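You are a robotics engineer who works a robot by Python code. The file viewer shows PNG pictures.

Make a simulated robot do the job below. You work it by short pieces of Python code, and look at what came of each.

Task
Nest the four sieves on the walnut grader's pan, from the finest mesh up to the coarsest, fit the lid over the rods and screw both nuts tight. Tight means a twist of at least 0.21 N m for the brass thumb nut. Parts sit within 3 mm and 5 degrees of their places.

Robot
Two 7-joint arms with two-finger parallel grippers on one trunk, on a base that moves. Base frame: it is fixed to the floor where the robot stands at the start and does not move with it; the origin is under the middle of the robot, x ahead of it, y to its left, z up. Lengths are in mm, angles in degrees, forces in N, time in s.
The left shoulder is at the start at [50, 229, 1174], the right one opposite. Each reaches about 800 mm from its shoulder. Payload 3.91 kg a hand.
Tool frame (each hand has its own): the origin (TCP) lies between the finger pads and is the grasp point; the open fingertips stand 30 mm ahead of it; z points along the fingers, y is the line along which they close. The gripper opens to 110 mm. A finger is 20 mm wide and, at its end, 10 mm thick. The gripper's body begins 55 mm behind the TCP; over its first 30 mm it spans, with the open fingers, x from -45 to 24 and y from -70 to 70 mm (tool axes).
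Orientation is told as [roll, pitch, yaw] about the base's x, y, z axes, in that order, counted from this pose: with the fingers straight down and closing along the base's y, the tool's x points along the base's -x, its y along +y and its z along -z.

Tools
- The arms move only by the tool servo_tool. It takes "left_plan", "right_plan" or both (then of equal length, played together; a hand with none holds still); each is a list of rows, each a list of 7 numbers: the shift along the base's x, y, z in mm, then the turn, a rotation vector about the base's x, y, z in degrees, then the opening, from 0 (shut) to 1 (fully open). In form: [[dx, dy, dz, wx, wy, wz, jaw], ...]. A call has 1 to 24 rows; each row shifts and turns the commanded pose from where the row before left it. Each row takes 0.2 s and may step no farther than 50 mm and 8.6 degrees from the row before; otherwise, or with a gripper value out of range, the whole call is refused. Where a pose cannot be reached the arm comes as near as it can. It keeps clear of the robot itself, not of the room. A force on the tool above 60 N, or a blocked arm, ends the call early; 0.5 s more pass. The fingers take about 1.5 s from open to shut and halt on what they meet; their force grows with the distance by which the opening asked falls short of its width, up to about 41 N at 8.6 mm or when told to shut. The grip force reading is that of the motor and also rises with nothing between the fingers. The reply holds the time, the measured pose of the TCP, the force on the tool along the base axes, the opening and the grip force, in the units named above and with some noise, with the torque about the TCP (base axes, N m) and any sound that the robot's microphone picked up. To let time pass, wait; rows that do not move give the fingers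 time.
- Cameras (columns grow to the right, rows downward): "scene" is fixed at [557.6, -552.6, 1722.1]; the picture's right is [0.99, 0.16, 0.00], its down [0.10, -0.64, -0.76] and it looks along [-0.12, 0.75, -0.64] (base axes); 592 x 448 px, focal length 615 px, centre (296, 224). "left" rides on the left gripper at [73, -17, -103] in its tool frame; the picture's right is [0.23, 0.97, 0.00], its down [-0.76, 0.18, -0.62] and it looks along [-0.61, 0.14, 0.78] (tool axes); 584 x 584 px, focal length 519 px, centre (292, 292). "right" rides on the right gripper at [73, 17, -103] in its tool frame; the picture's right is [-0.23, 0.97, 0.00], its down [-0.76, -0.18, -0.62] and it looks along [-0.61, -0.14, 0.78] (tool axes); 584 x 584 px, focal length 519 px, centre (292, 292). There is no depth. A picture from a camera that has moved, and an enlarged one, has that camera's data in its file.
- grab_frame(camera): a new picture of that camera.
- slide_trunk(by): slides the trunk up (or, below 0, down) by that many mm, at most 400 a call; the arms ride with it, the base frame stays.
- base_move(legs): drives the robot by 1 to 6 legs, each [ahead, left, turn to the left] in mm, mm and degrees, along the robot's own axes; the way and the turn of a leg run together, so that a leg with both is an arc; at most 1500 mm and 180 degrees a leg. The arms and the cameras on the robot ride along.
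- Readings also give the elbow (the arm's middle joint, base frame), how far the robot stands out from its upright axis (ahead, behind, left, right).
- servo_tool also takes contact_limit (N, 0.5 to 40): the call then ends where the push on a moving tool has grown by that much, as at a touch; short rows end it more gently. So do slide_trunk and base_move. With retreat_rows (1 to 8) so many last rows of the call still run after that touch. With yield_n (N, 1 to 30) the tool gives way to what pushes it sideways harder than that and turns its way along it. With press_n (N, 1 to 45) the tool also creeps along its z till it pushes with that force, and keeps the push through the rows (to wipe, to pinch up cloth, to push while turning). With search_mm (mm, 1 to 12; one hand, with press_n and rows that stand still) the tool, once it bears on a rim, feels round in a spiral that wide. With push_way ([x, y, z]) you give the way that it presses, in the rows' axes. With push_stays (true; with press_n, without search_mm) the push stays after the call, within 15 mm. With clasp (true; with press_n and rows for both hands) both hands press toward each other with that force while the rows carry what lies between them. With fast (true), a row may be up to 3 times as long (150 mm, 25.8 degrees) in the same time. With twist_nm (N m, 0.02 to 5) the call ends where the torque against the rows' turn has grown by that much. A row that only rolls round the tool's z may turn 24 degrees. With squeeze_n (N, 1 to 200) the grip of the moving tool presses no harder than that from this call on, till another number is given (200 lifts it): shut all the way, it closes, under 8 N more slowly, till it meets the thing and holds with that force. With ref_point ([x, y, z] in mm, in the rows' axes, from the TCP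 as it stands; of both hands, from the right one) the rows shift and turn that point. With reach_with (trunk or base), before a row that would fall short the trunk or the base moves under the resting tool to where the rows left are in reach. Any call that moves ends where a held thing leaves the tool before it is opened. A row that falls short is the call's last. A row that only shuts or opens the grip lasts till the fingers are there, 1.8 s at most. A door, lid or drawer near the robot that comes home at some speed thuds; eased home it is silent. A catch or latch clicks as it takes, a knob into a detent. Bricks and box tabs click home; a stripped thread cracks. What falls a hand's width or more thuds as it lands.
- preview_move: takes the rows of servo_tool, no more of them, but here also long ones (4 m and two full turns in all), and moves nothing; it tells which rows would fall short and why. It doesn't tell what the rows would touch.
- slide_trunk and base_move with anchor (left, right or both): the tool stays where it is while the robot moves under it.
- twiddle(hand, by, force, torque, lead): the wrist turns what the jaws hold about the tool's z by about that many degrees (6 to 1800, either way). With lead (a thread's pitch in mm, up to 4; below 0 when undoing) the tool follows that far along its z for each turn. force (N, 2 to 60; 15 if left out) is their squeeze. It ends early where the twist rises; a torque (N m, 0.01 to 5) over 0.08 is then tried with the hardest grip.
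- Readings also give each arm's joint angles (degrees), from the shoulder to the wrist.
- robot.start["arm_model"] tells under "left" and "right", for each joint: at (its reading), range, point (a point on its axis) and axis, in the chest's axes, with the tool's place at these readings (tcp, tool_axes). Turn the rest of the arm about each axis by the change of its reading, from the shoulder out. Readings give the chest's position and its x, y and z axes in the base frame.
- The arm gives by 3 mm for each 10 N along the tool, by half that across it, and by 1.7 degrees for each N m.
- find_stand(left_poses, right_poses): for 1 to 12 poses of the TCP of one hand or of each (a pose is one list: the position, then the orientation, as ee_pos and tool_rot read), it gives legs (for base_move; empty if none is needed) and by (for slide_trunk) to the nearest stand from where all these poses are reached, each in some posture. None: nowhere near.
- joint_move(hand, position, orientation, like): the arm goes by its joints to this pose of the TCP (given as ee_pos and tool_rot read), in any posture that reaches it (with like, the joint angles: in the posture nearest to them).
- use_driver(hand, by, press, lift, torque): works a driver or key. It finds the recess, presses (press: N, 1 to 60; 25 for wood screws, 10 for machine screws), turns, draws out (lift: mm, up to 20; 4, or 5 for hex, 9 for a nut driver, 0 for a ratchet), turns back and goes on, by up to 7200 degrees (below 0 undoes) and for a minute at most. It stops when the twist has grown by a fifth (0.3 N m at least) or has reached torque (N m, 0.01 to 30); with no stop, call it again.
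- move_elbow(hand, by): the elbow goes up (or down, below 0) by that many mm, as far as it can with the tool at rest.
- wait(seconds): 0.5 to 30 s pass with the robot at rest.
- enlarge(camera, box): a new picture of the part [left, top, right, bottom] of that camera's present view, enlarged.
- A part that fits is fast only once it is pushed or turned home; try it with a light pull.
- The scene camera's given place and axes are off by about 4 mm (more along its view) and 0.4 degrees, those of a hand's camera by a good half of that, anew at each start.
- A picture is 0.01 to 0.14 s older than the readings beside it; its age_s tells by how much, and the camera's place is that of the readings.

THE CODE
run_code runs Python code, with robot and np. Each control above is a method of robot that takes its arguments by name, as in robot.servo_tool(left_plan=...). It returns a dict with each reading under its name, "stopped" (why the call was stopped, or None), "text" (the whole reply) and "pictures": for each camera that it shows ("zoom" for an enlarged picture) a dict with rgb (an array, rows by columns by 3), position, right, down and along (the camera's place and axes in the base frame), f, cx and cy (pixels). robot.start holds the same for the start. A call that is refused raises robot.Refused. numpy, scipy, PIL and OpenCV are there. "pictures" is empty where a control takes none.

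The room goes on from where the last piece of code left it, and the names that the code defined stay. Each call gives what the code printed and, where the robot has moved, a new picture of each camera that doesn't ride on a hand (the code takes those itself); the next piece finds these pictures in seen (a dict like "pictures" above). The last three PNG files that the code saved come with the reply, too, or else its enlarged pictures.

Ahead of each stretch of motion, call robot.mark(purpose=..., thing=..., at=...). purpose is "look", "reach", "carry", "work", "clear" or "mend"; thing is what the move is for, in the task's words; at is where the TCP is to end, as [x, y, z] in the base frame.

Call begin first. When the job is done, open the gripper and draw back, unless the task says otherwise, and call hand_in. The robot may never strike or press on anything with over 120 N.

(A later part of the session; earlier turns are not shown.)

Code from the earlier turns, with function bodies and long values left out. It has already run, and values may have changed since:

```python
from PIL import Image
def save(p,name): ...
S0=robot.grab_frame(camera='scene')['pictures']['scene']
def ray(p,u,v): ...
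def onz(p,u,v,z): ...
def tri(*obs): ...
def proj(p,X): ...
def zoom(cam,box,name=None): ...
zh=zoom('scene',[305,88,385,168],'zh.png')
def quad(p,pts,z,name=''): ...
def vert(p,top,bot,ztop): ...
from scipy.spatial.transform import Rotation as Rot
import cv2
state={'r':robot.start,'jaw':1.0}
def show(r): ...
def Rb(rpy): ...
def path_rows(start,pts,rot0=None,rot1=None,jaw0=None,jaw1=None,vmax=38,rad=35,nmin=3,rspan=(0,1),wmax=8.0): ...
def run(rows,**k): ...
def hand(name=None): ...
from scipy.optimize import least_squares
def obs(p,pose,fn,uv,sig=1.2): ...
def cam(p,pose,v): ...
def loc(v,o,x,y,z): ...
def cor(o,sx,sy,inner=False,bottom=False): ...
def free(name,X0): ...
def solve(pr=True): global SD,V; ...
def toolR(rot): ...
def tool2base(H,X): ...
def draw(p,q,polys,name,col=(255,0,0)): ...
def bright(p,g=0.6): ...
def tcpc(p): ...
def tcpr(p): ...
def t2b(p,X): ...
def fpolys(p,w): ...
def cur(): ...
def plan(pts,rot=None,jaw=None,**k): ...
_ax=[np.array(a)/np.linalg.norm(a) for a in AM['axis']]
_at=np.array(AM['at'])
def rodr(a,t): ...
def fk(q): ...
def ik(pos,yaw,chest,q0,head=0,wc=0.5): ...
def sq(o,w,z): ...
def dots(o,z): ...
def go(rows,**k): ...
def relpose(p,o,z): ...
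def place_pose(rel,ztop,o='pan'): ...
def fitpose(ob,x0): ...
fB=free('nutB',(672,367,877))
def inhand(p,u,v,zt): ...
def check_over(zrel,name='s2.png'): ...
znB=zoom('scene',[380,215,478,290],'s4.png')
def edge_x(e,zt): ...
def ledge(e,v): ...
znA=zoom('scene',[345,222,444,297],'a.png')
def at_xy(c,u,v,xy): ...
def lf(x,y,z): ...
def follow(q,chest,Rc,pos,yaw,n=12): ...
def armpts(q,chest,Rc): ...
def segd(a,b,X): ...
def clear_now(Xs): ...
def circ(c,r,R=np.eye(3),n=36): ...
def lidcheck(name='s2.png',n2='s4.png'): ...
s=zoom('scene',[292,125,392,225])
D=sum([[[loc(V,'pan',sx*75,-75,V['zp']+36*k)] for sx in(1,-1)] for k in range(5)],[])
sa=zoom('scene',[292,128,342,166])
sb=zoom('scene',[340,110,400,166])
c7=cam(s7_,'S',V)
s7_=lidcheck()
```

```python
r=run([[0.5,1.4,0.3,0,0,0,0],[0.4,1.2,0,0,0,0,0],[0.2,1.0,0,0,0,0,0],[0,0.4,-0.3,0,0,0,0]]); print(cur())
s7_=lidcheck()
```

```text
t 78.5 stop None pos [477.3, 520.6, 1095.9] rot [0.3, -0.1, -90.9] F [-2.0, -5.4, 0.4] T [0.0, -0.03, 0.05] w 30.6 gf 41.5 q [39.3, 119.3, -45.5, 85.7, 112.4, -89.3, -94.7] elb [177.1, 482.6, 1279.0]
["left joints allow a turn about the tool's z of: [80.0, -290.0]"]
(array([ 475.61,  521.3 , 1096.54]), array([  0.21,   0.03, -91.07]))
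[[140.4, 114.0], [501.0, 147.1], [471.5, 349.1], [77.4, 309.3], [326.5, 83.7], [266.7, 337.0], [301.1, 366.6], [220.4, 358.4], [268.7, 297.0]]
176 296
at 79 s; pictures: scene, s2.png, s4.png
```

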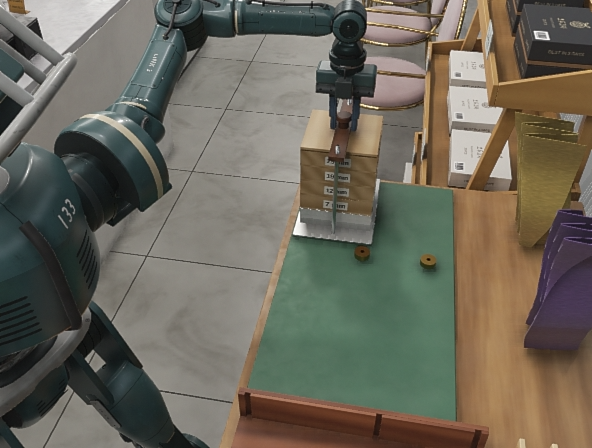

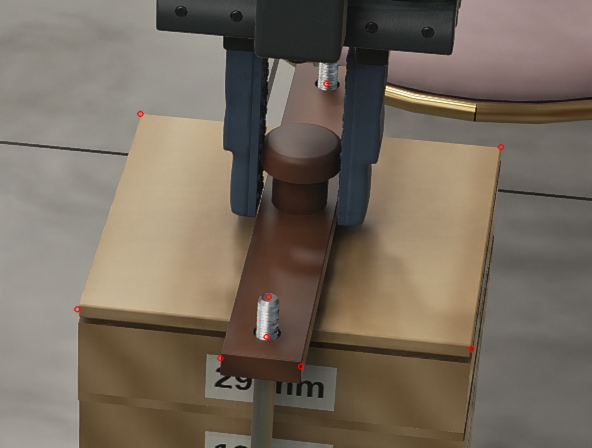

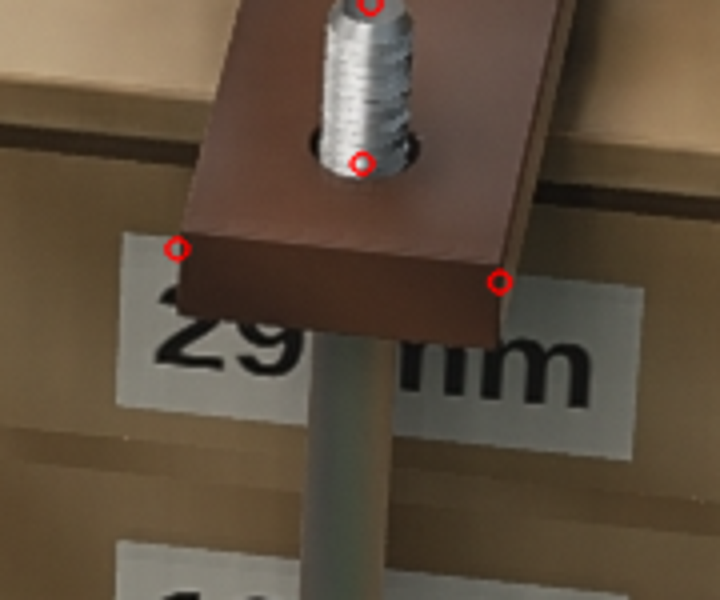

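```python
robot.mark(purpose='work',thing='lid',at=[476,520,1095])
r=run([[-0.4,-1.3,-1.2,0,0,0,0],[-0.4,-1.3,-1.2,0,0,0,0],[0,0,-0.8,0,0,0,0]]); print(cur())
s7_=lidcheck()
```

```text
t 79.2 stop None pos [476.7, 519.9, 1095.5] rot [0.3, 0.0, -90.9] F [-2.1, -2.7, 3.4] T [0.0, 0.0, 0.02] w 30.6 gf 40.4 q [39.3, 119.3, -45.6, 85.9, 112.3, -89.2, -94.5] elb [178.0, 483.8, 1278.4]
["left joints allow a turn about the tool's z of: [80.0, -290.0]"]
(array([ 476.03,  519.9 , 1095.59]), array([  0.16,   0.21, -90.83]))
[[140.4, 116.0], [500.8, 149.2], [471.3, 351.2], [77.4, 311.4], [326.4, 85.7], [266.6, 339.1], [300.9, 368.8], [220.3, 360.5], [268.7, 297.0]]
176 299
at 79 s; pictures: scene, s2.png, s4.png
```

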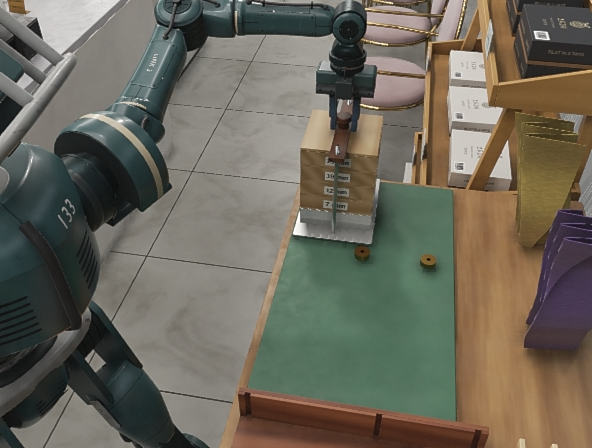

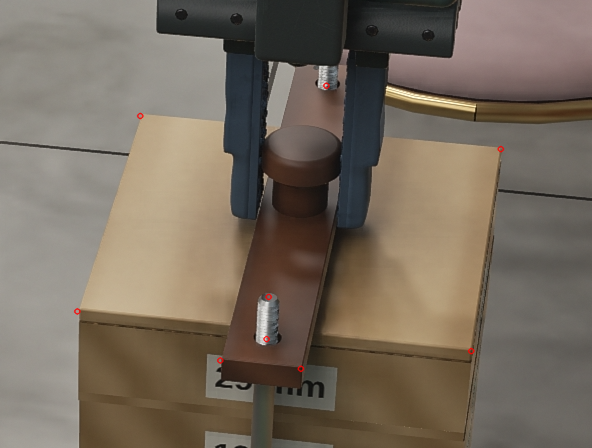

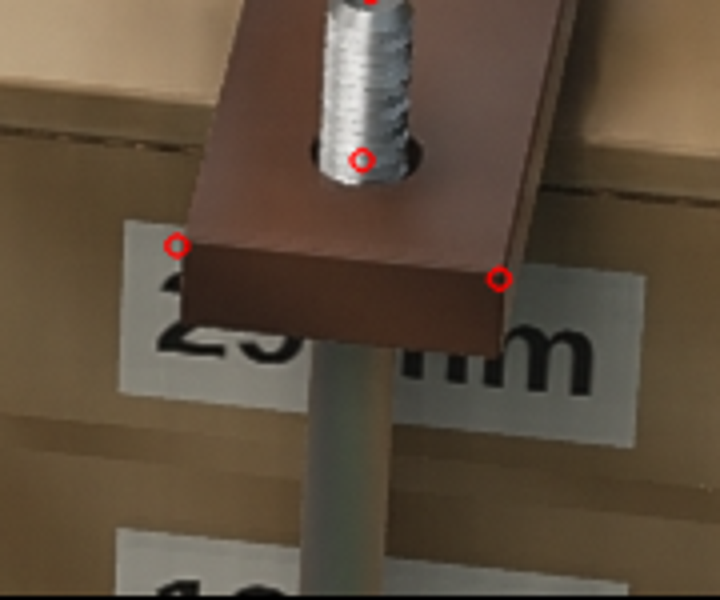

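```python
def axes_of(q,Rc):
    R=np.eye(3);A=[]
    for i in range(7): A.append(Rc@R@_ax[i]);R=R@rodr(_ax[i],np.radians(q[i]-_at[i]))
    return A
r=state['r'];chest=np.array(r['chest position']);Rc=np.array(r['chest axes']).T;print(chest)
for (f_,cx,cy),W,q,uv in [((615.4*4.48,98.9,353.9),(574.3,261.9,1169),[-27.3,117.4,17.8,98.0,112.9,-75.3,-54.7],(462,122)),((1723,46.8,347.2),(650,517,1098),[-62.8,116.4,19.5,37.3,134.9,-74.5,-110.9],(450,88))]:
    c=dict(cam(S0,'S',V),f=f_,cx=cx,cy=cy);a=axes_of(q,Rc)[5]
    hs=np.arange(-70,70,.5);e_=[np.linalg.norm(proj(c,np.array(W)+h*a)-uv) for h in hs];print('hub at',hs[np.argmin(e_)],min(e_),a,'px/mm',f_/((np.array(W)-c['position'])@c['along']))
NA=np.array([V['nutA0'],V['nutA1'],894.]);NB=np.array([V['nutB0'],V['nutB1'],894.])
ROD1=loc(V,'pan',0,-96,1087.6);ROD2=loc(V,'pan',0,96,1087.6);BC=loc(V,'pan',15,-113,1070)
print(ROD1,ROD2,BC)
for N in (NA,NB):
    q=follow(r['left_joint angles'],chest,Rc,N+[0,0,150],-91)
    q=follow(q,chest,Rc,N,-91);P=armpts(q,chest,Rc)
    print('minnorm',q,P[3],[min(segd(P[3],P[4],X),segd(P[4],P[5],X)) for X in (ROD1,BC)])
    for q2 in (100,110,120,130,140,146):
        pt=Rc.T@(N-chest);Rt=Rc.T@toolR([0,0,-91])
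        def f(x):
            p,R,_=fk(x);return np.r_[p-pt,Rot.from_matrix(R@Rt.T).as_rotvec(degrees=True),x[1]-q2]
        so=least_squares(f,q);x=so.x;P=armpts(x,chest,Rc);a=axes_of(x,Rc)[5]
        d=[(X-P[5]) for X in (ROD1,BC)]
        print('  ',x.round(0),round(so.cost,2),P[3].round(0),np.round([min(segd(P[3],P[4],X),segd(P[4],P[5],X)) for X in (ROD1,BC)]),'axial/radial',[(round(abs(e@a)),round(np.linalg.norm(e-a*(e@a)))) for e in d])
rr=zoom('scene',[280,0,400,90],'a.png')
```

```text
[  25.    -1.1 1164. ]
hub at 36.0 0.05998001186992049 [-0.59 -0.8  -0.  ] px/mm 2.858950743188938
hub at 33.5 1.2471062815813547 [ 0.33 -0.94 -0.  ] px/mm 1.444591922131277
[ 474.16  423.03 1087.6 ] [ 477.41  615.01 1087.6 ] [ 488.87  405.78 1070.  ]
minnorm [ 15.69  93.02 -33.04  97.85  90.64 -72.46 -63.86] [ 275.77  480.56 1174.15] [np.float64(29.02120917421189), np.float64(33.85511986142421)]
   [-10. 100. -14.  98.  97. -65. -64.] 0.0 [ 287.  472. 1209.] [38. 41.] axial/radial [(20, 83), (11, 64)]
   [-20. 110. -14.  98. 108. -55. -67.] 0.0 [ 305.  451. 1253.] [51. 49.] axial/radial [(24, 82), (14, 63)]
   [-26. 120. -17.  98. 120. -45. -73.] 0.0 [ 327.  420. 1290.] [63. 56.] axial/radial [(32, 79), (20, 62)]
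   [-33. 130. -22.  98. 138. -36. -83.] 0.0 [ 350.  380. 1317.] [73. 61.] axial/radial [(46, 72), (31, 57)]
   [ -39.  140.  -27.   98.  162.  -30. -101.] 0.0 [ 375.  332. 1333.] [80. 64.] axial/radial [(66, 55), (46, 45)]
   [ -43.  146.  -31.   98.  180.  -29. -115.] 0.0 [ 389.  300. 1336.] [83. 65.] axial/radial [(77, 37), (55, 34)]
minnorm [-67.7  122.28  27.63  58.72 126.23 -62.12 -85.26] [ 399.75  377.09 1213.82] [np.float64(98.18794160560047), np.float64(101.11633305689381)]
   [-101.  108.   90.   66.   91.  -73.  -76.] 51.51 [ 361.  425. 1142.] [33. 46.] axial/radial [(7, 184), (7, 166)]
   [-101.  112.   90.   60.   91.  -78.  -78.] 2.32 [ 374.  412. 1139.] [36. 48.] axial/radial [(13, 200), (1, 182)]
   [-70. 120.  35.  59. 121. -64. -84.] 0.0 [ 396.  385. 1204.] [90. 94.] axial/radial [(31, 202), (16, 186)]
   [-63. 130.   9.  59. 144. -56. -92.] 0.0 [ 413.  349. 1237.] [122. 120.] axial/radial [(61, 195), (44, 182)]
   [ -63.  140.   -9.   59.  169.  -52. -104.] 0.0 [ 429.  307. 1253.] [146. 139.] axial/radial [(99, 179), (79, 169)]
   [ -65.  146.  -19.   59.  186.  -52. -112.] 0.0 [ 438.  279. 1254.] [158. 148.] axial/radial [(124, 163), (102, 156)]
at 79 s; pictures: a.png
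```

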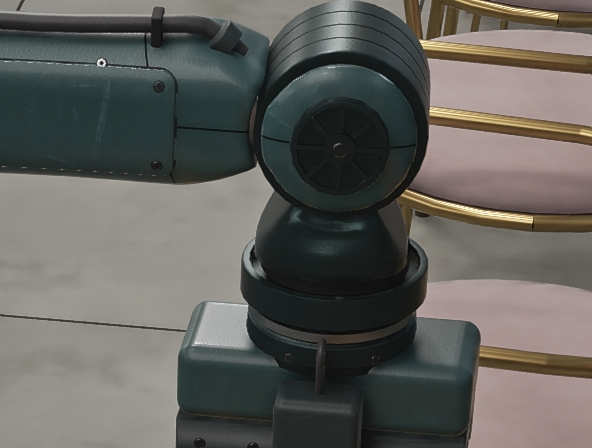

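```python
cb=cam(znB,'S',V); cB=onz(cb,293,265,877.7)
print([round(float(np.degrees(np.arctan2(*(onz(cb,*uv,877.7)-cB)[[1,0]]))%30),1) for uv in [(299,299),(323,295),(275,296),(287,233),(312,236),(341,269)]])
ca=cam(znA,'S',V); cA=onz(ca,104,175.5,877.7)
print([round(float(np.degrees(np.arctan2(*(onz(ca,*uv,877.7)-cA)[[1,0]]))%30),1) for uv in [(106,208),(130,204),(82,204),(102,144)]])
robot.mark(purpose='clear',thing='lid',at=[476,520,1150])
run([[-0.6,-0.8,1.0,0,0,0,0],[0,0,0,0,0,0,0.45]])
t,ro=cur()
robot.mark(purpose='reach',thing='brass thumb nut',at=list(map(float,NB)))
rows=plan([[t[0],t[1],1155],[NB[0]-15,NB[1]+10,1125],NB+[0,0,115],NB+[0,0,70]],rot=[0,0,0],vmax=38,rspan=(0.12,0.97)); print(len(rows))
go(rows); print(cur(),clear_now([ROD1,BC]))
H14=hand('H9.png'); uv=proj(cam(H14,'x',V),[NB[0],NB[1],873]); h14=zoom('left',[int(uv[0]-70),int(uv[1]-70),int(uv[0]+70),int(uv[1]+70)])
draw(bright(h14,.7),cam(h14,'x',V),[circ([NB[0],NB[1],877.7],16),circ([NB[0],NB[1],877.7],4.3),circ([NB[0],NB[1],860],16)],'a.png')
s=zoom('scene',[285,90,405,190],'s2.png')
```

```text
[7.0, 7.2, 9.9, 7.4, 7.7, 2.4]
[7.1, 7.7, 8.1, 7.2]
t 79.9 stop None pos [476.6, 521.0, 1093.2] rot [0.1, 0.1, -90.8] F [0.5, -0.1, -0.3] T [0.04, -0.03, 0.0] w 49.7 gf 0.0 q [39.5, 119.4, -45.8, 85.9, 112.3, -89.0, -94.6] elb [178.0, 483.8, 1278.4]
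["left joints allow a turn about the tool's z of: [80.0, -290.0]"]
16
t 83.6 stop None pos [670.9, 366.4, 962.5] rot [0.1, -0.2, -0.5] F [0.2, -0.1, -0.4] T [-0.04, -0.02, -0.03] w 49.7 gf 0.1 q [-51.6, 128.4, 8.9, 61.6, 138.1, -64.3, 1.6] elb [391.6, 364.6, 1271.0]
["left joints allow a turn about the tool's z of: [180.0, -180.0]"]
(array([668.75, 367.25, 965.29]), array([ 0.05, -0.14, -0.58])) [153.1, 157.6]
at 84 s; pictures: scene, H9.png, a.png, s2.png
```

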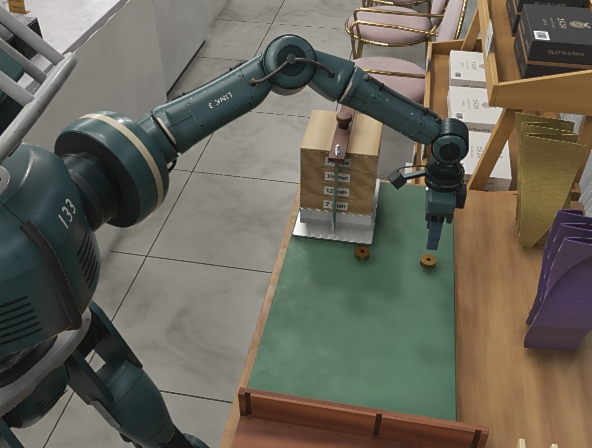

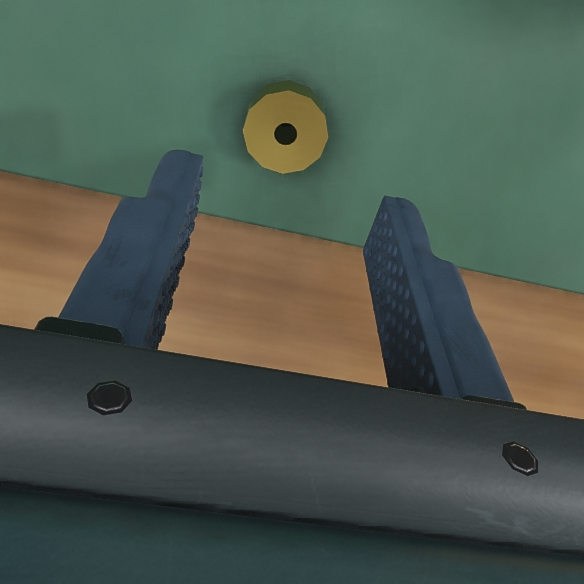

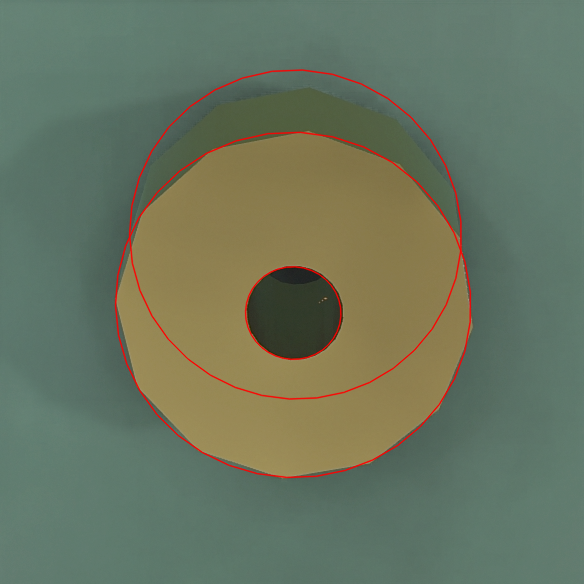

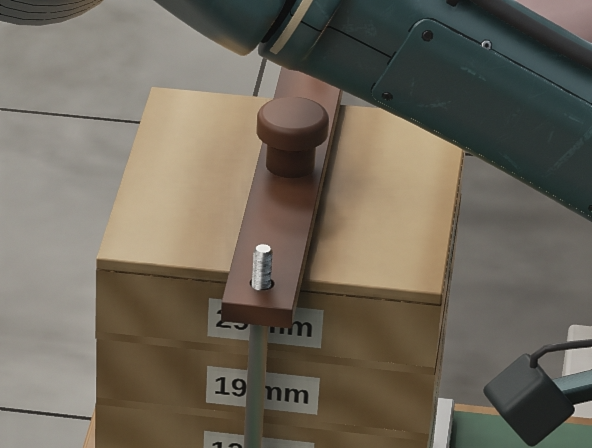

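```python
obs(h14,'P14',fB,(294.5,313),2.0); solve(False)
g=np.array([V['nutB0']-0.4,V['nutB1'],895.0])
go(plan([g+[0,0,30],g],rot=[0,0,-7.7],vmax=20)); t,ro=cur(); print(g,t,ro,clear_now([ROD1,BC]))
def nutin(name='a.png',zt=None):
    H=hand(); t,R=tcpc(H); uv=proj(cam(H,'x',V),t2b(H,[0,0,20])); h=zoom('left',[int(uv[0]-110),int(uv[1]-110),int(uv[0]+110),int(uv[1]+110)])
    im=np.asarray(h['rgb']).astype(float); c=proj(cam(h,'x',V),t2b(H,[0,0,zt])); Y,X=np.mgrid[:584,:584]; near=np.hypot(X-c[0],Y-c[1])<90
    red=cv2.GaussianBlur(im[...,0],(0,0),1.2); th=(np.percentile(red[near],5)+np.percentile(red[near],70))/2
    n,lab,st,ce=cv2.connectedComponentsWithStats(((red<th)&near).astype('uint8')); k=1+np.argmax(st[1:,4]); X_=inhand(h,ce[k][0]+.5,ce[k][1]+.5,zt)
    draw(bright(h,.7),cam(h,'x',V),[circ(t2b(H,[0,0,zt]),16,R),circ(t2b(H,[0,0,zt]),4.3,R)],name); print('hole px',ce[k],st[k],'in tool',X_); return X_
nutin(zt=t[2]-877.7)
s=zoom('scene',[380,205,478,280],'s2.png')
```

```text
rms 0.39 bad []
t 85.1 stop None pos [673.6, 365.5, 893.4] rot [-0.1, 0.0, -7.2] F [-0.3, 1.0, 0.4] T [-0.01, 0.0, -0.02] w 49.7 gf 0.1 q [-65.0, 127.7, 15.4, 57.9, 138.6, -58.3, -6.0] elb [411.9, 359.2, 1226.5]
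["left joints allow a turn about the tool's z of: [170.0, -190.0]"]
[670.15 366.08 895.  ] [673.06 366.41 894.29] [-0.11  0.06 -7.21] [114.8, 114.6]
hole px [294.08 306.28] [ 251  269   87   75 5054] in tool [ 0.51  0.17 16.59]
at 85 s; pictures: scene, a.png, s2.png
```

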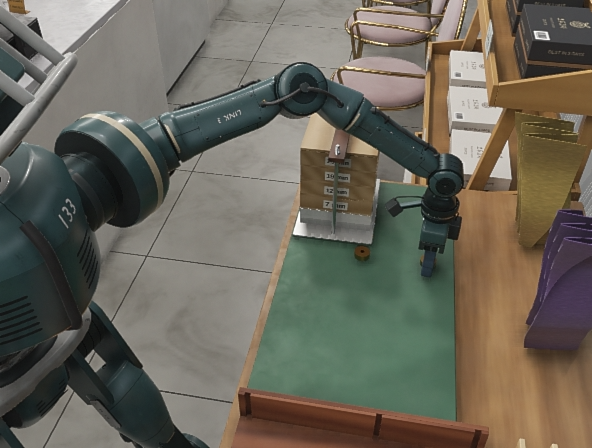

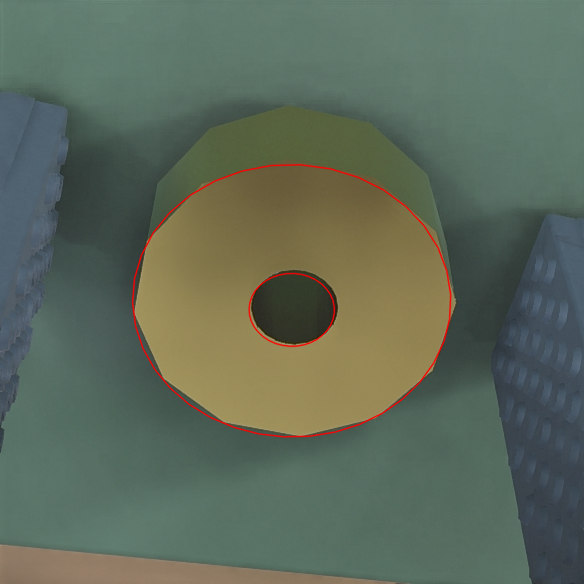

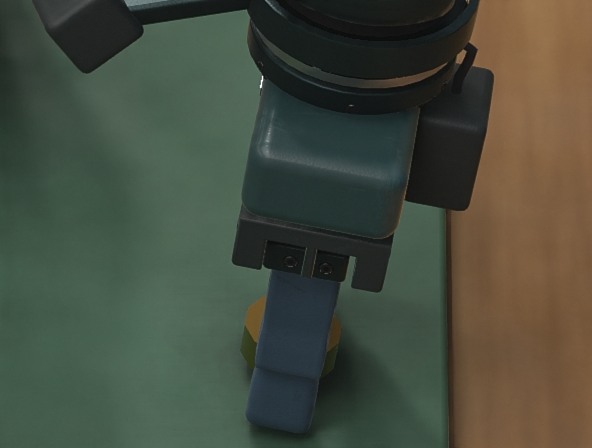

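```python
run([[-0.7,0,0,0,0,0,0.45],[0,0,0,0,0,0,0]]); t,ro=cur(); print(t,ro)
XB=nutin(zt=t[2]-877.7)
```

```text
t 86.0 stop None pos [672.9, 364.4, 892.5] rot [-0.2, 0.0, -7.7] F [-0.9, -0.5, 0.9] T [0.02, 0.0, -0.02] w 31.0 gf 40.8 q [-64.7, 127.5, 15.3, 58.4, 138.3, -58.0, -6.2] elb [407.9, 358.6, 1228.9]
["left joints allow a turn about the tool's z of: [170.0, -190.0]"]
[671.68 364.43 892.95] [-0.2   0.07 -7.61]
hole px [290.23 317.87] [ 247  282   87   73 4971] in tool [-0.08 -0.08 15.25]
at 86 s; pictures: scene, a.png
```

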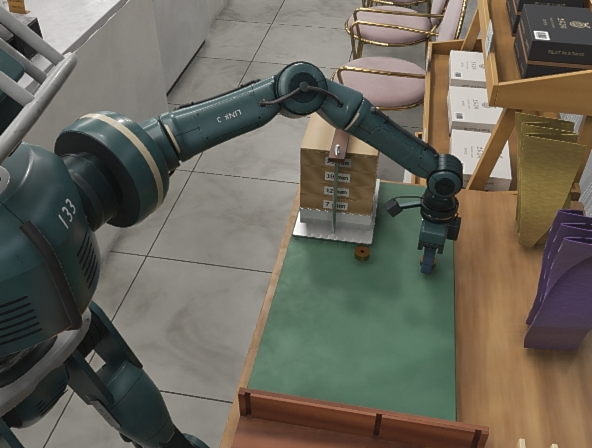

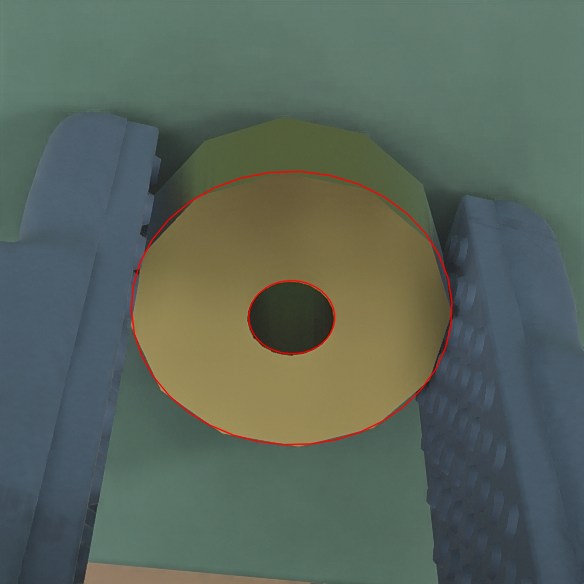

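```python
robot.mark(purpose='carry',thing='brass thumb nut',at=[float(ROD2[0]),float(ROD2[1]),1119])
rows=plan([[t[0]-2,t[1],980],[640,400,1160],[ROD2[0],ROD2[1],1162]],rot=[0,0,89],vmax=34,rad=50,rspan=(0.1,0.97)); print(len(rows))
go(rows); print(cur())
def rodlook(ROD):
    H=hand('H9.png'); uv=proj(cam(H,'x',V),ROD); h=zoom('left',[int(uv[0]-50),int(uv[1]-55),int(uv[0]+50),int(uv[1]+45)])
    draw(h,cam(h,'x',V),[[ROD],circ(ROD-[0,0,17.6],5.15)],'a.png'); print(proj(cam(h,'x',V),ROD))
    return h,scenelook(ROD)
def scenelook(ROD,name='s2.png'):
    uv=proj(cam(S0,'S',V),ROD); s=zoom('scene',[int(uv[0]-49),int(uv[1]-42),int(uv[0]+49),int(uv[1]+32)])
    draw(bright(s,.8),cam(s,'S',V),[[ROD]],name); print(proj(cam(s,'S',V),ROD)); return s
hr,sr=rodlook(ROD2)
```

```text
18
t 90.1 stop None pos [477.5, 613.6, 1161.6] rot [0.1, -0.2, 89.3] F [-0.2, 0.3, -1.4] T [-0.01, 0.0, 0.01] w 31.0 gf 40.9 q [13.7, 123.2, -38.1, 53.8, 127.9, -93.4, 59.9] elb [226.5, 454.1, 1319.7]
["left joints allow a turn about the tool's z of: [230.0, -120.0]"]
(array([ 478.29,  614.12, 1161.41]), array([ 0.06,  0.01, 89.28]))
[292.52 324.22]
[298.93 254.23]
at 90 s; pictures: scene, H9.png, a.png, s2.png
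```

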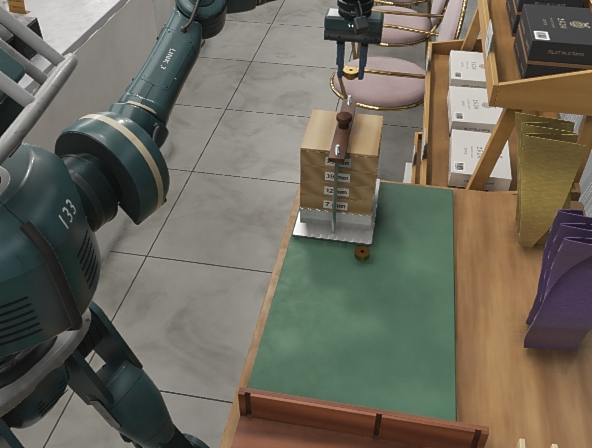

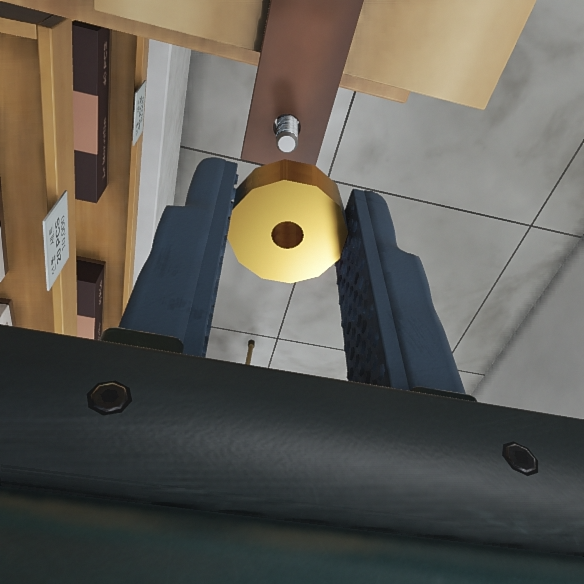

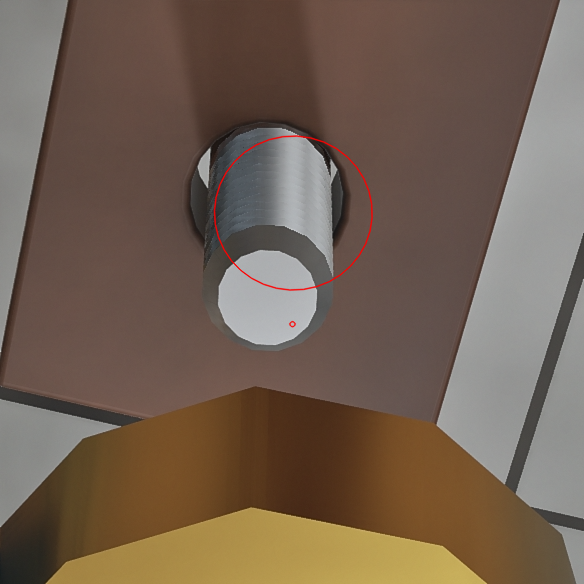

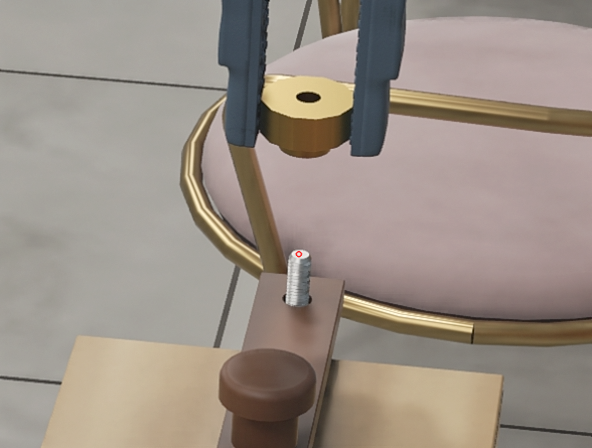

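```python
t,ro=cur()
Xr=onz(cam(hr,'x',V),268,297,1087.6); print('rod by hand',Xr,'offset',Xr-t)
print('tri',tri((cam(hr,'x',V),268,297),(cam(sr,'S',V),300.5,254)))
csr=cam(sr,'S',V); a=onz(csr,308.5,97,t[2]-15.25); b=onz(csr,300.5,254,1087.6); print('scene nut',a,'rod',b,b-a)
nutin(zt=15.25)
def pitch(p,c,ROD,dirv,z0,z1):
    zs=np.arange(z0,z1,0.05); im=np.asarray(p['rgb']).astype('float32').mean(2); F=0
    for a in np.radians(np.arange(-30,31,6)):
        d=Rb([0,0,np.degrees(a)]).apply(dirv); uv=proj(c,np.array([[ROD[0]+4*d[0],ROD[1]+4*d[1],z] for z in zs]))-0.5
        s=cv2.remap(im,uv[None,:,0].astype('float32'),uv[None,:,1].astype('float32'),cv2.INTER_CUBIC)[0]; s=s-np.polyval(np.polyfit(zs-z0,s,3),zs-z0); F=F+np.abs(np.fft.rfft(s*np.hanning(len(s)),8192))
    f=np.fft.rfftfreq(8192,0.05); m=(f>0.25)&(f<1.5); return 1/f[m][np.argmax(F[m])]
print(pitch(hr,cam(hr,'x',V),Xr,[0.2,-0.98,0],1071,1085),pitch(zh,cam(zh,'S',V),ROD2,[0,-1,0],1067,1085),pitch(zh,cam(zh,'S',V),ROD1,[0,-1,0],1067,1085))
Image.fromarray(np.asarray(hr['rgb']).astype('uint8')).crop((180,110,360,290)).resize((720,720),Image.BICUBIC).save('s4.png')
```

```text
rod by hand [ 479.22  613.62 1087.6 ] offset [  0.92  -0.5  -73.81]
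tri (array([ 478.65,  613.21, 1088.59]), [0.6, 0.6])
scene nut [ 477.19  616.17 1146.16] rod [ 477.88  615.1  1087.6 ] [  0.69  -1.07 -58.56]
hole px [290.1  318.17] [ 247  282   87   74 4951] in tool [-0.11 -0.08 15.25]
1.2525993883792048 1.2603076923076924 1.2412121212121212
at 90 s; pictures: a.png, s4.png
```

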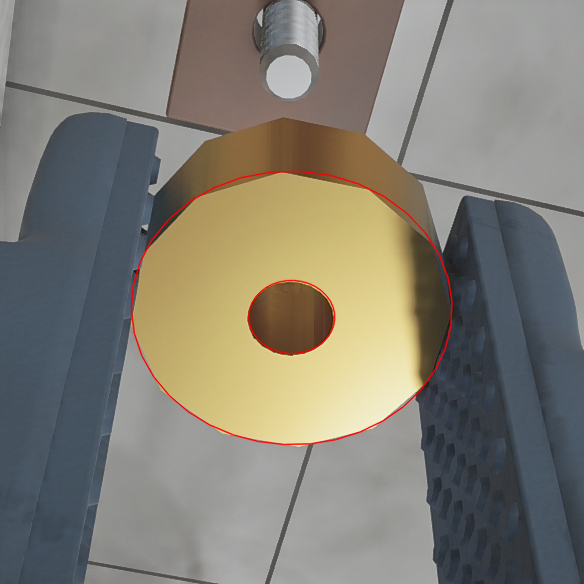

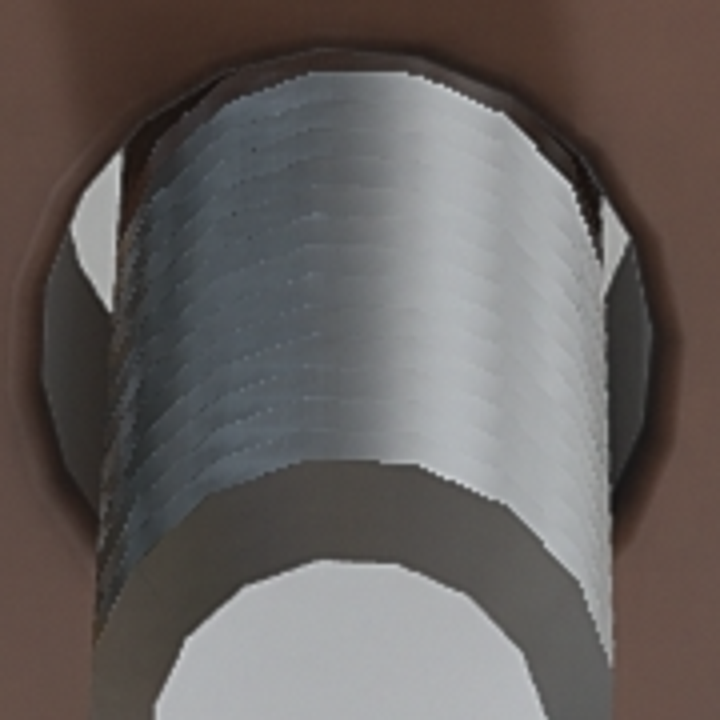

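```python
run(path_rows([0,0,0],[[0.7,-0.5,-36]],jaw0=0,vmax=14)); t,ro=cur(); print(t,ro)
sr=scenelook(ROD2); csr=cam(sr,'S',V); R2s=b.copy()
def holefind(s,c,X):
    im=cv2.GaussianBlur(np.asarray(s['rgb']).astype(float)[...,0],(0,0),0.8); u=proj(c,X); Y,X_=np.mgrid[:im.shape[0],:im.shape[1]]; near=((X_-u[0])/26)**2+((Y-u[1])/13)**2<1
    th=(im[near].min()+np.percentile(im[near],70))/2; n,lab,st,ce=cv2.connectedComponentsWithStats(((im<th)&near).astype('uint8')); k=1+np.argmax(st[1:,4]); return ce[k]+.5,st[k]
uv,st=holefind(sr,csr,[R2s[0],R2s[1],t[2]-15.25]); print(uv,st,R2s-onz(csr,*uv,t[2]-15.25))
H=hand('H9.png')
```

```text
t 91.2 stop None pos [478.1, 612.6, 1124.1] rot [0.1, -0.2, 89.3] F [0.4, -0.6, -1.2] T [-0.01, 0.0, 0.01] w 31.0 gf 40.7 q [17.8, 121.4, -42.7, 59.0, 126.2, -88.7, 62.0] elb [218.4, 459.5, 1308.3]
["left joints allow a turn about the tool's z of: [240.0, -120.0]"]
[ 477.56  613.76 1124.83] [ 0.1   0.   89.18]
[298.93 254.23]
[302.84 196.11] [291 190  24  12 214] [  0.47  -0.4  -21.98]
at 91 s; pictures: scene, s2.png, H9.png
```

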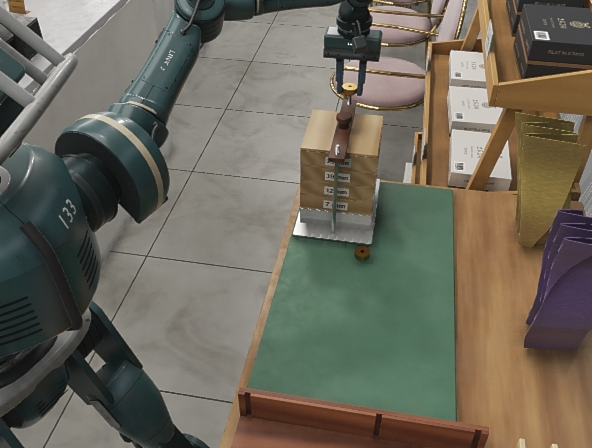

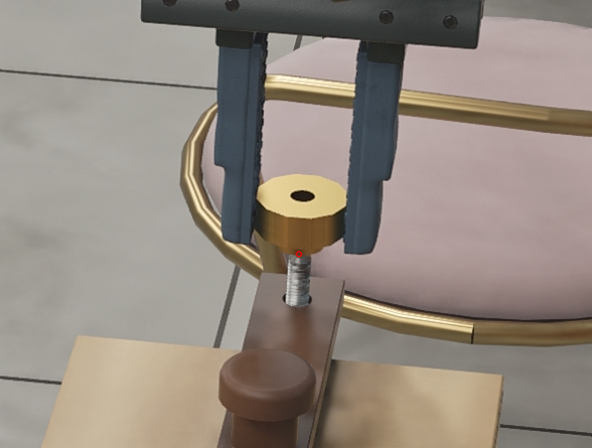

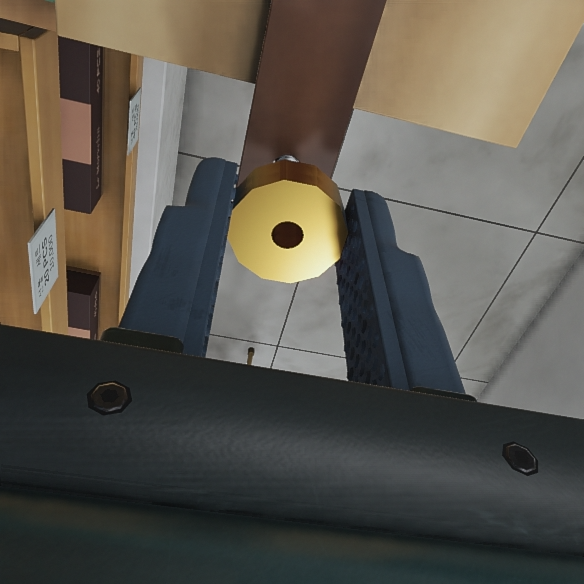

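```python
r=run([[0.4,-0.1,-2,0,0,0,0]]+[[0,0,-2,0,0,0,0]]*8,contact_limit=4); t,ro=cur(); print(t,ro)
sr=scenelook(ROD2); csr=cam(sr,'S',V)
uv,st=holefind(sr,csr,[R2s[0],R2s[1],t[2]-15.25]); print(uv,st,R2s-onz(csr,*uv,t[2]-15.25))
nutin(zt=15.25)
```

```text
t 93.5 stop None pos [477.8, 614.2, 1107.5] rot [0.1, 0.0, 89.3] F [0.3, -2.9, -0.4] T [-0.08, -0.01, 0.01] w 31.0 gf 40.9 q [19.2, 120.2, -44.7, 60.3, 125.7, -86.7, 62.4] elb [220.0, 464.1, 1302.6]
["left joints allow a turn about the tool's z of: [240.0, -120.0]"]
[ 477.87  614.31 1108.56] [ 0.16  0.15 89.17]
[298.93 254.23]
[301.1  240.35] [289 235  24  11 209] [ 0.03  0.8  -5.71]
hole px [290.56 322.06] [ 247  289   87   66 4261] in tool [-0.55  0.07 15.25]
at 94 s; pictures: scene, s2.png, a.png
```

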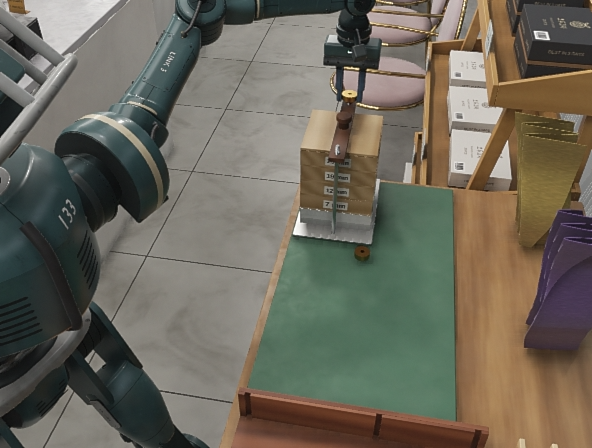

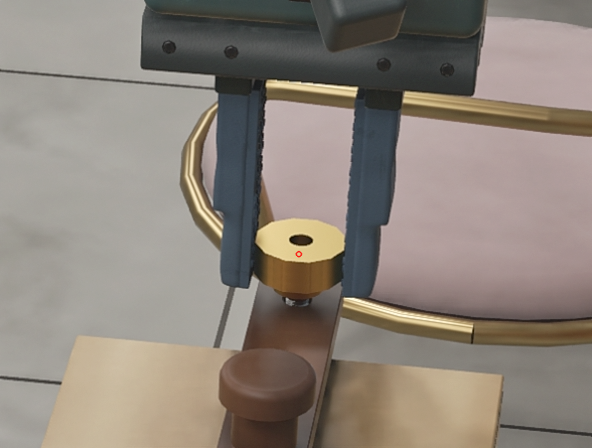

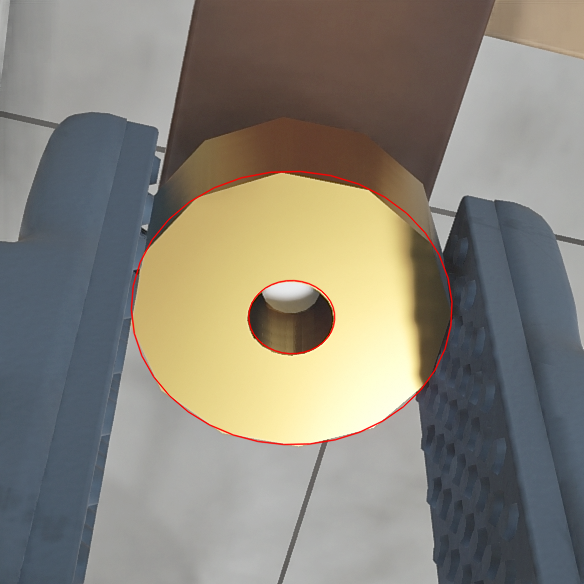

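```python
r=run([[0,-0.8,-1,0,0,0,0]]+[[0,0,-1,0,0,0,0]]*6,contact_limit=4); t,ro=cur(); print(t,ro)
sr=scenelook(ROD2); csr=cam(sr,'S',V)
def nuttop(s,Rs,zg):
    c=cam(s,'S',V); uv,st=holefind(s,c,[Rs[0],Rs[1],zg]); X=at_xy(c,*uv,Rs[:2]); print('nut top',X,st); return X[2]
nuttop(sr,R2s,t[2]-15.25)
nutin(zt=15.25)
```

```text
t 94.9 stop stopped in row 4 (left hand): the force on the tool changed by as much as was asked; the commanded pose now lies on the row's line, as far along as the tool got pos [477.8, 612.2, 1106.0] rot [0.2, -0.2, 89.2] F [0.6, 0.1, 0.7] T [-0.03, 0.01, -0.01] w 31.0 gf 41.0 q [19.4, 120.3, -44.9, 60.8, 125.5, -86.4, 62.8] elb [217.8, 466.0, 1304.3]
["left joints allow a turn about the tool's z of: [240.0, -120.0]", "stopped in row 4 (left hand): the force on the tool changed by as much as was asked; the commanded pose now lies on the row's line, as far along as the tool got"]
[ 478.76  614.18 1106.81] [ 0.08 -0.07 89.21]
[298.93 254.23]
nut top [ 477.83  615.1  1091.1 ] [289 239  24  12 211]
hole px [290.74 326.48] [ 248  291   86   62 3181] in tool [-1.06  0.2  15.25]
at 95 s; pictures: scene, s2.png, a.png
```

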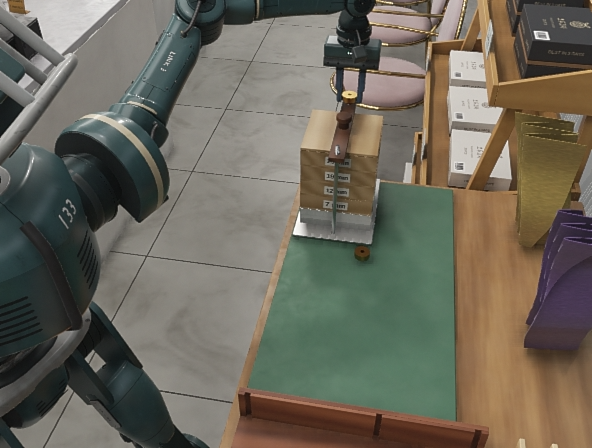

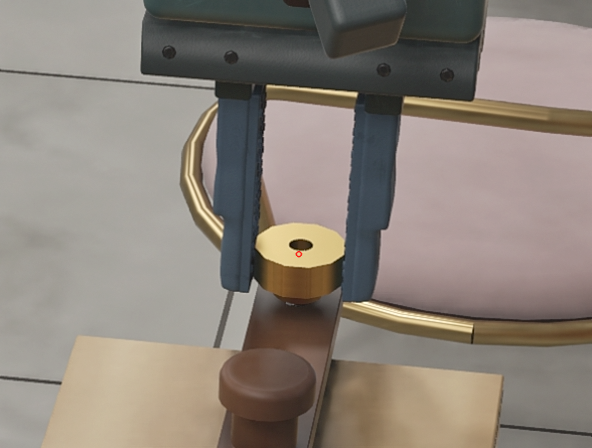

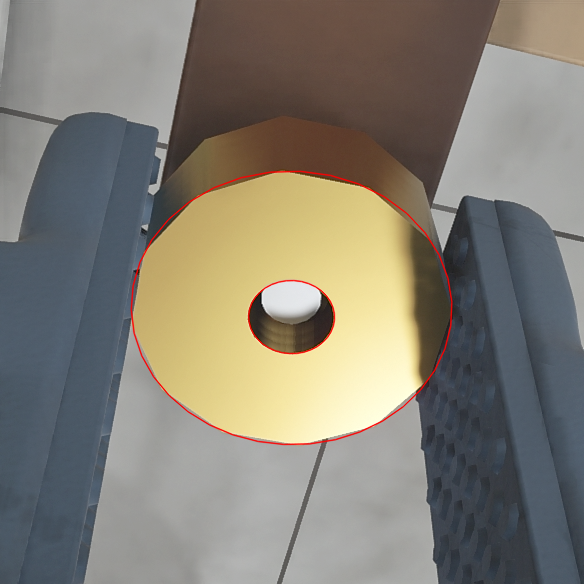

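```python
robot.mark(purpose='work',thing='brass thumb nut',at=[478,614,1103])
r=robot.twiddle(hand='left',by=360,force=20,torque=0.3,lead=1.25); state['r']=r; show(r); t,ro=cur(); print(t,ro)
print({k:v for k,v in r.items() if not k.startswith(('left','right','text','pictures'))})
sr=scenelook(ROD2)
try: nuttop(sr,R2s,1090)
except Exception as ex: print(ex)
nutin(zt=15.25)
```

```text
t 107.0 stop None pos [478.7, 614.0, 1104.7] rot [0.3, 0.1, -91.3] F [0.4, 0.1, -0.5] T [-0.01, 0.0, 0.01] w 48.1 gf 0.1 q [50.8, 107.2, -42.7, 61.3, 95.1, -103.0, -111.4] elb [212.6, 495.1, 1225.5]
['fingers rolled: 360.0', 'strokes: 3']
[ 477.87  612.94 1105.71] [  0.23   0.21 -91.38]
{'stopped': None, 'clock': 107.0, 'trunk travel left (down, up)': [-383.0, 120.0], 'robot x, y, heading': [24.8, 0.0, -20.9], 'stands out': [354.0, 295.0, 825.0, 557.0], 'chest position': [23.8, -2.0, 1165.3], 'chest axes': [[0.9357, -0.3529, 0.0], [0.3529, 0.9357, 0.0001], [0.0, -0.0001, 1.0]], 'fingers rolled': 360.0, 'strokes': 3}
[298.93 254.23]
nut top [ 477.8   615.09 1090.09] [289 243  24  10 179]
hole px [290.97 323.43] [ 248  282   88   68 2590] in tool [-0.7   0.14 15.25]
at 107 s; pictures: scene, s2.png, a.png
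```

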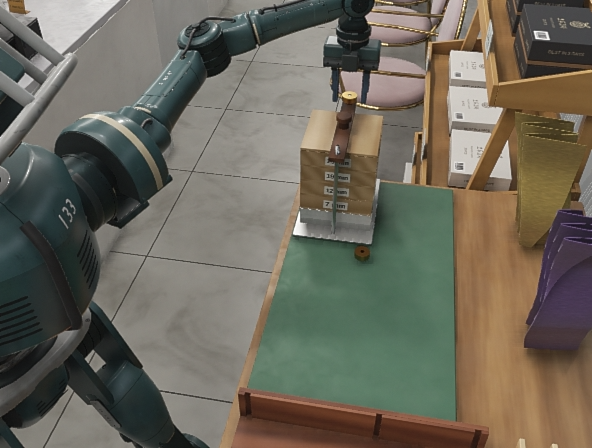

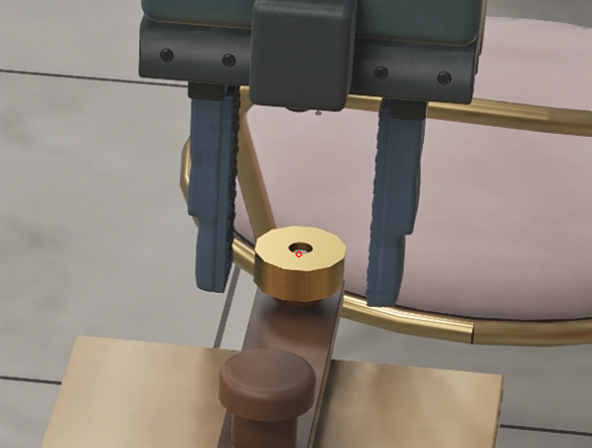

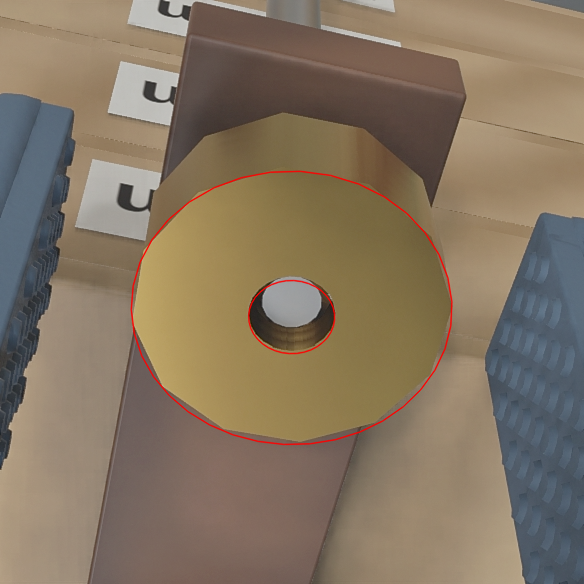

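```python
def nearlook(name='s4.png'):
    s=zoom('scene',[292,115,391,190]); save(bright(s,.8),name); return s
n0=nearlook()
r=robot.twiddle(hand='left',by=720,force=20,torque=0.3,lead=1.25); state['r']=r; show(r); t,ro=cur(); print(t,ro)
sr=scenelook(ROD2); n1=nearlook()
def shift(a,b,box):
    A=np.asarray(a['rgb']).astype('float32').mean(2)[box[1]:box[3],box[0]:box[2]];B=np.asarray(b['rgb']).astype('float32').mean(2)[box[1]:box[3],box[0]:box[2]]
    return cv2.findTransformECC(A,B,np.eye(2,3,dtype='float32'),cv2.MOTION_TRANSLATION)[1][:,2]
print('bar end shift px',shift(n0,n1,(225,228,325,275)))
def nutzoom(name='a.png'):
    H=hand(); uv=proj(cam(H,'x',V),t2b(H,[0,0,20])); h=zoom('left',[int(uv[0]-110),int(uv[1]-110),int(uv[0]+110),int(uv[1]+110)]); save(bright(h,.7),name); return h
hz=nutzoom()
```

```text
t 136.9 stop None pos [478.2, 613.7, 1103.9] rot [0.7, 0.2, -91.1] F [0.2, 0.1, 0.1] T [0.01, 0.01, -0.03] w 48.1 gf 0.0 q [56.4, 106.2, -45.3, 61.9, 92.4, -104.1, -110.8] elb [207.9, 498.4, 1215.9]
['fingers rolled: 720.0', 'strokes: 5']
[ 477.55  614.45 1103.63] [  0.73   0.23 -91.07]
[298.93 254.23]
bar end shift px [-0.07 -1.13]
at 137 s; pictures: scene, s2.png, s4.png, a.png
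```

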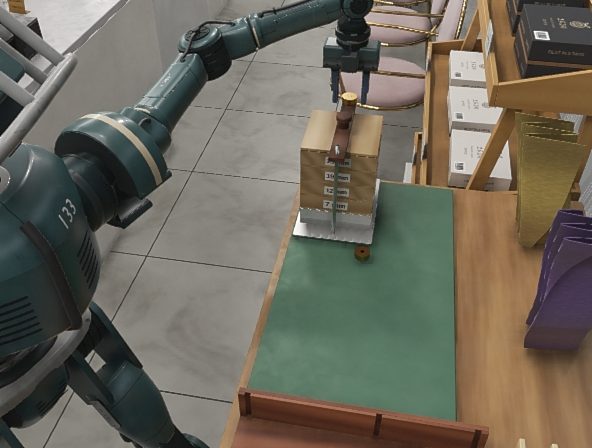

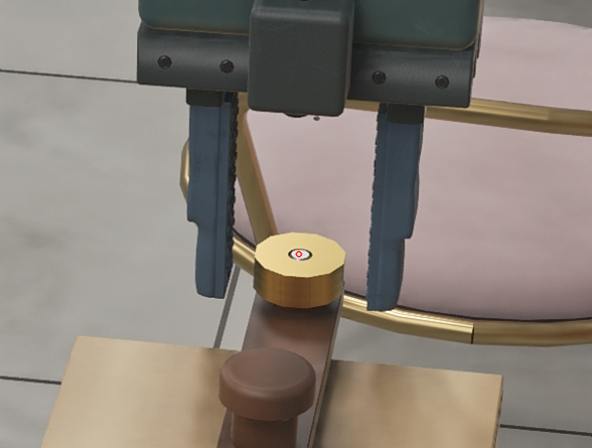

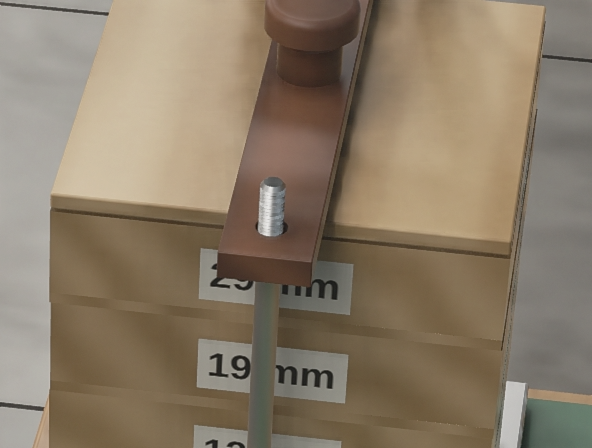

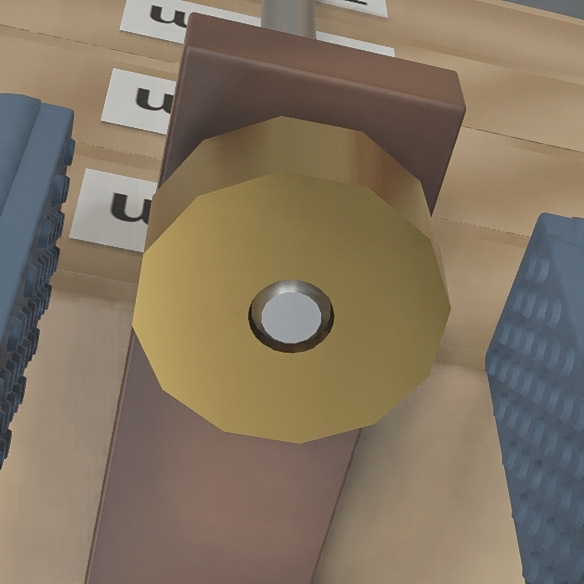

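```python
state['jaw']=48.1/110
NA=np.array([V['nutA0'],V['nutA1'],894.])
robot.mark(purpose='reach',thing='second brass thumb nut',at=list(map(float,NA)))
rows=plan([[t[0],t[1],1158],[545,380,1158],[548,338,1120],[548,338,1065]],rot=[0,0,82.5],jaw=state['jaw'],vmax=34,rad=25,rspan=(0.035,1.0),wmax=8.5); print(len(rows))
go(rows); print(cur(),clear_now([ROD1,BC]))
r=state['r'];chest=np.array(r['chest position']);Rc=np.array(r['chest axes']).T
q=follow(r['left_joint angles'],chest,Rc,NA,82.5);P=armpts(q,chest,Rc)
print('predicted',q,P[3],[min(segd(P[3],P[4],X),segd(P[4],P[5],X)) for X in (ROD1,BC)])
H15=hand('H9.png')
```

```text
24
t 142.1 stop None pos [548.8, 337.0, 1063.1] rot [0.2, 0.2, 82.2] F [-0.7, -0.2, 0.9] T [0.0, 0.01, -0.02] w 48.1 gf 0.1 q [-3.8, 124.0, -10.9, 97.9, 123.3, -72.9, 103.4] elb [274.1, 429.7, 1331.5]
["left joints allow a turn about the tool's z of: [280.0, -90.0]"]
(array([ 548.31,  337.58, 1064.75]), array([ 0.18,  0.24, 82.26])) [195.0, 203.1]
predicted [-20.4  111.01 -14.06  97.92 108.6  -53.71 106.17] [ 306.84  449.13 1256.43] [np.float64(51.67553355531671), np.float64(49.841711413034446)]
at 142 s; pictures: scene, H9.png
```

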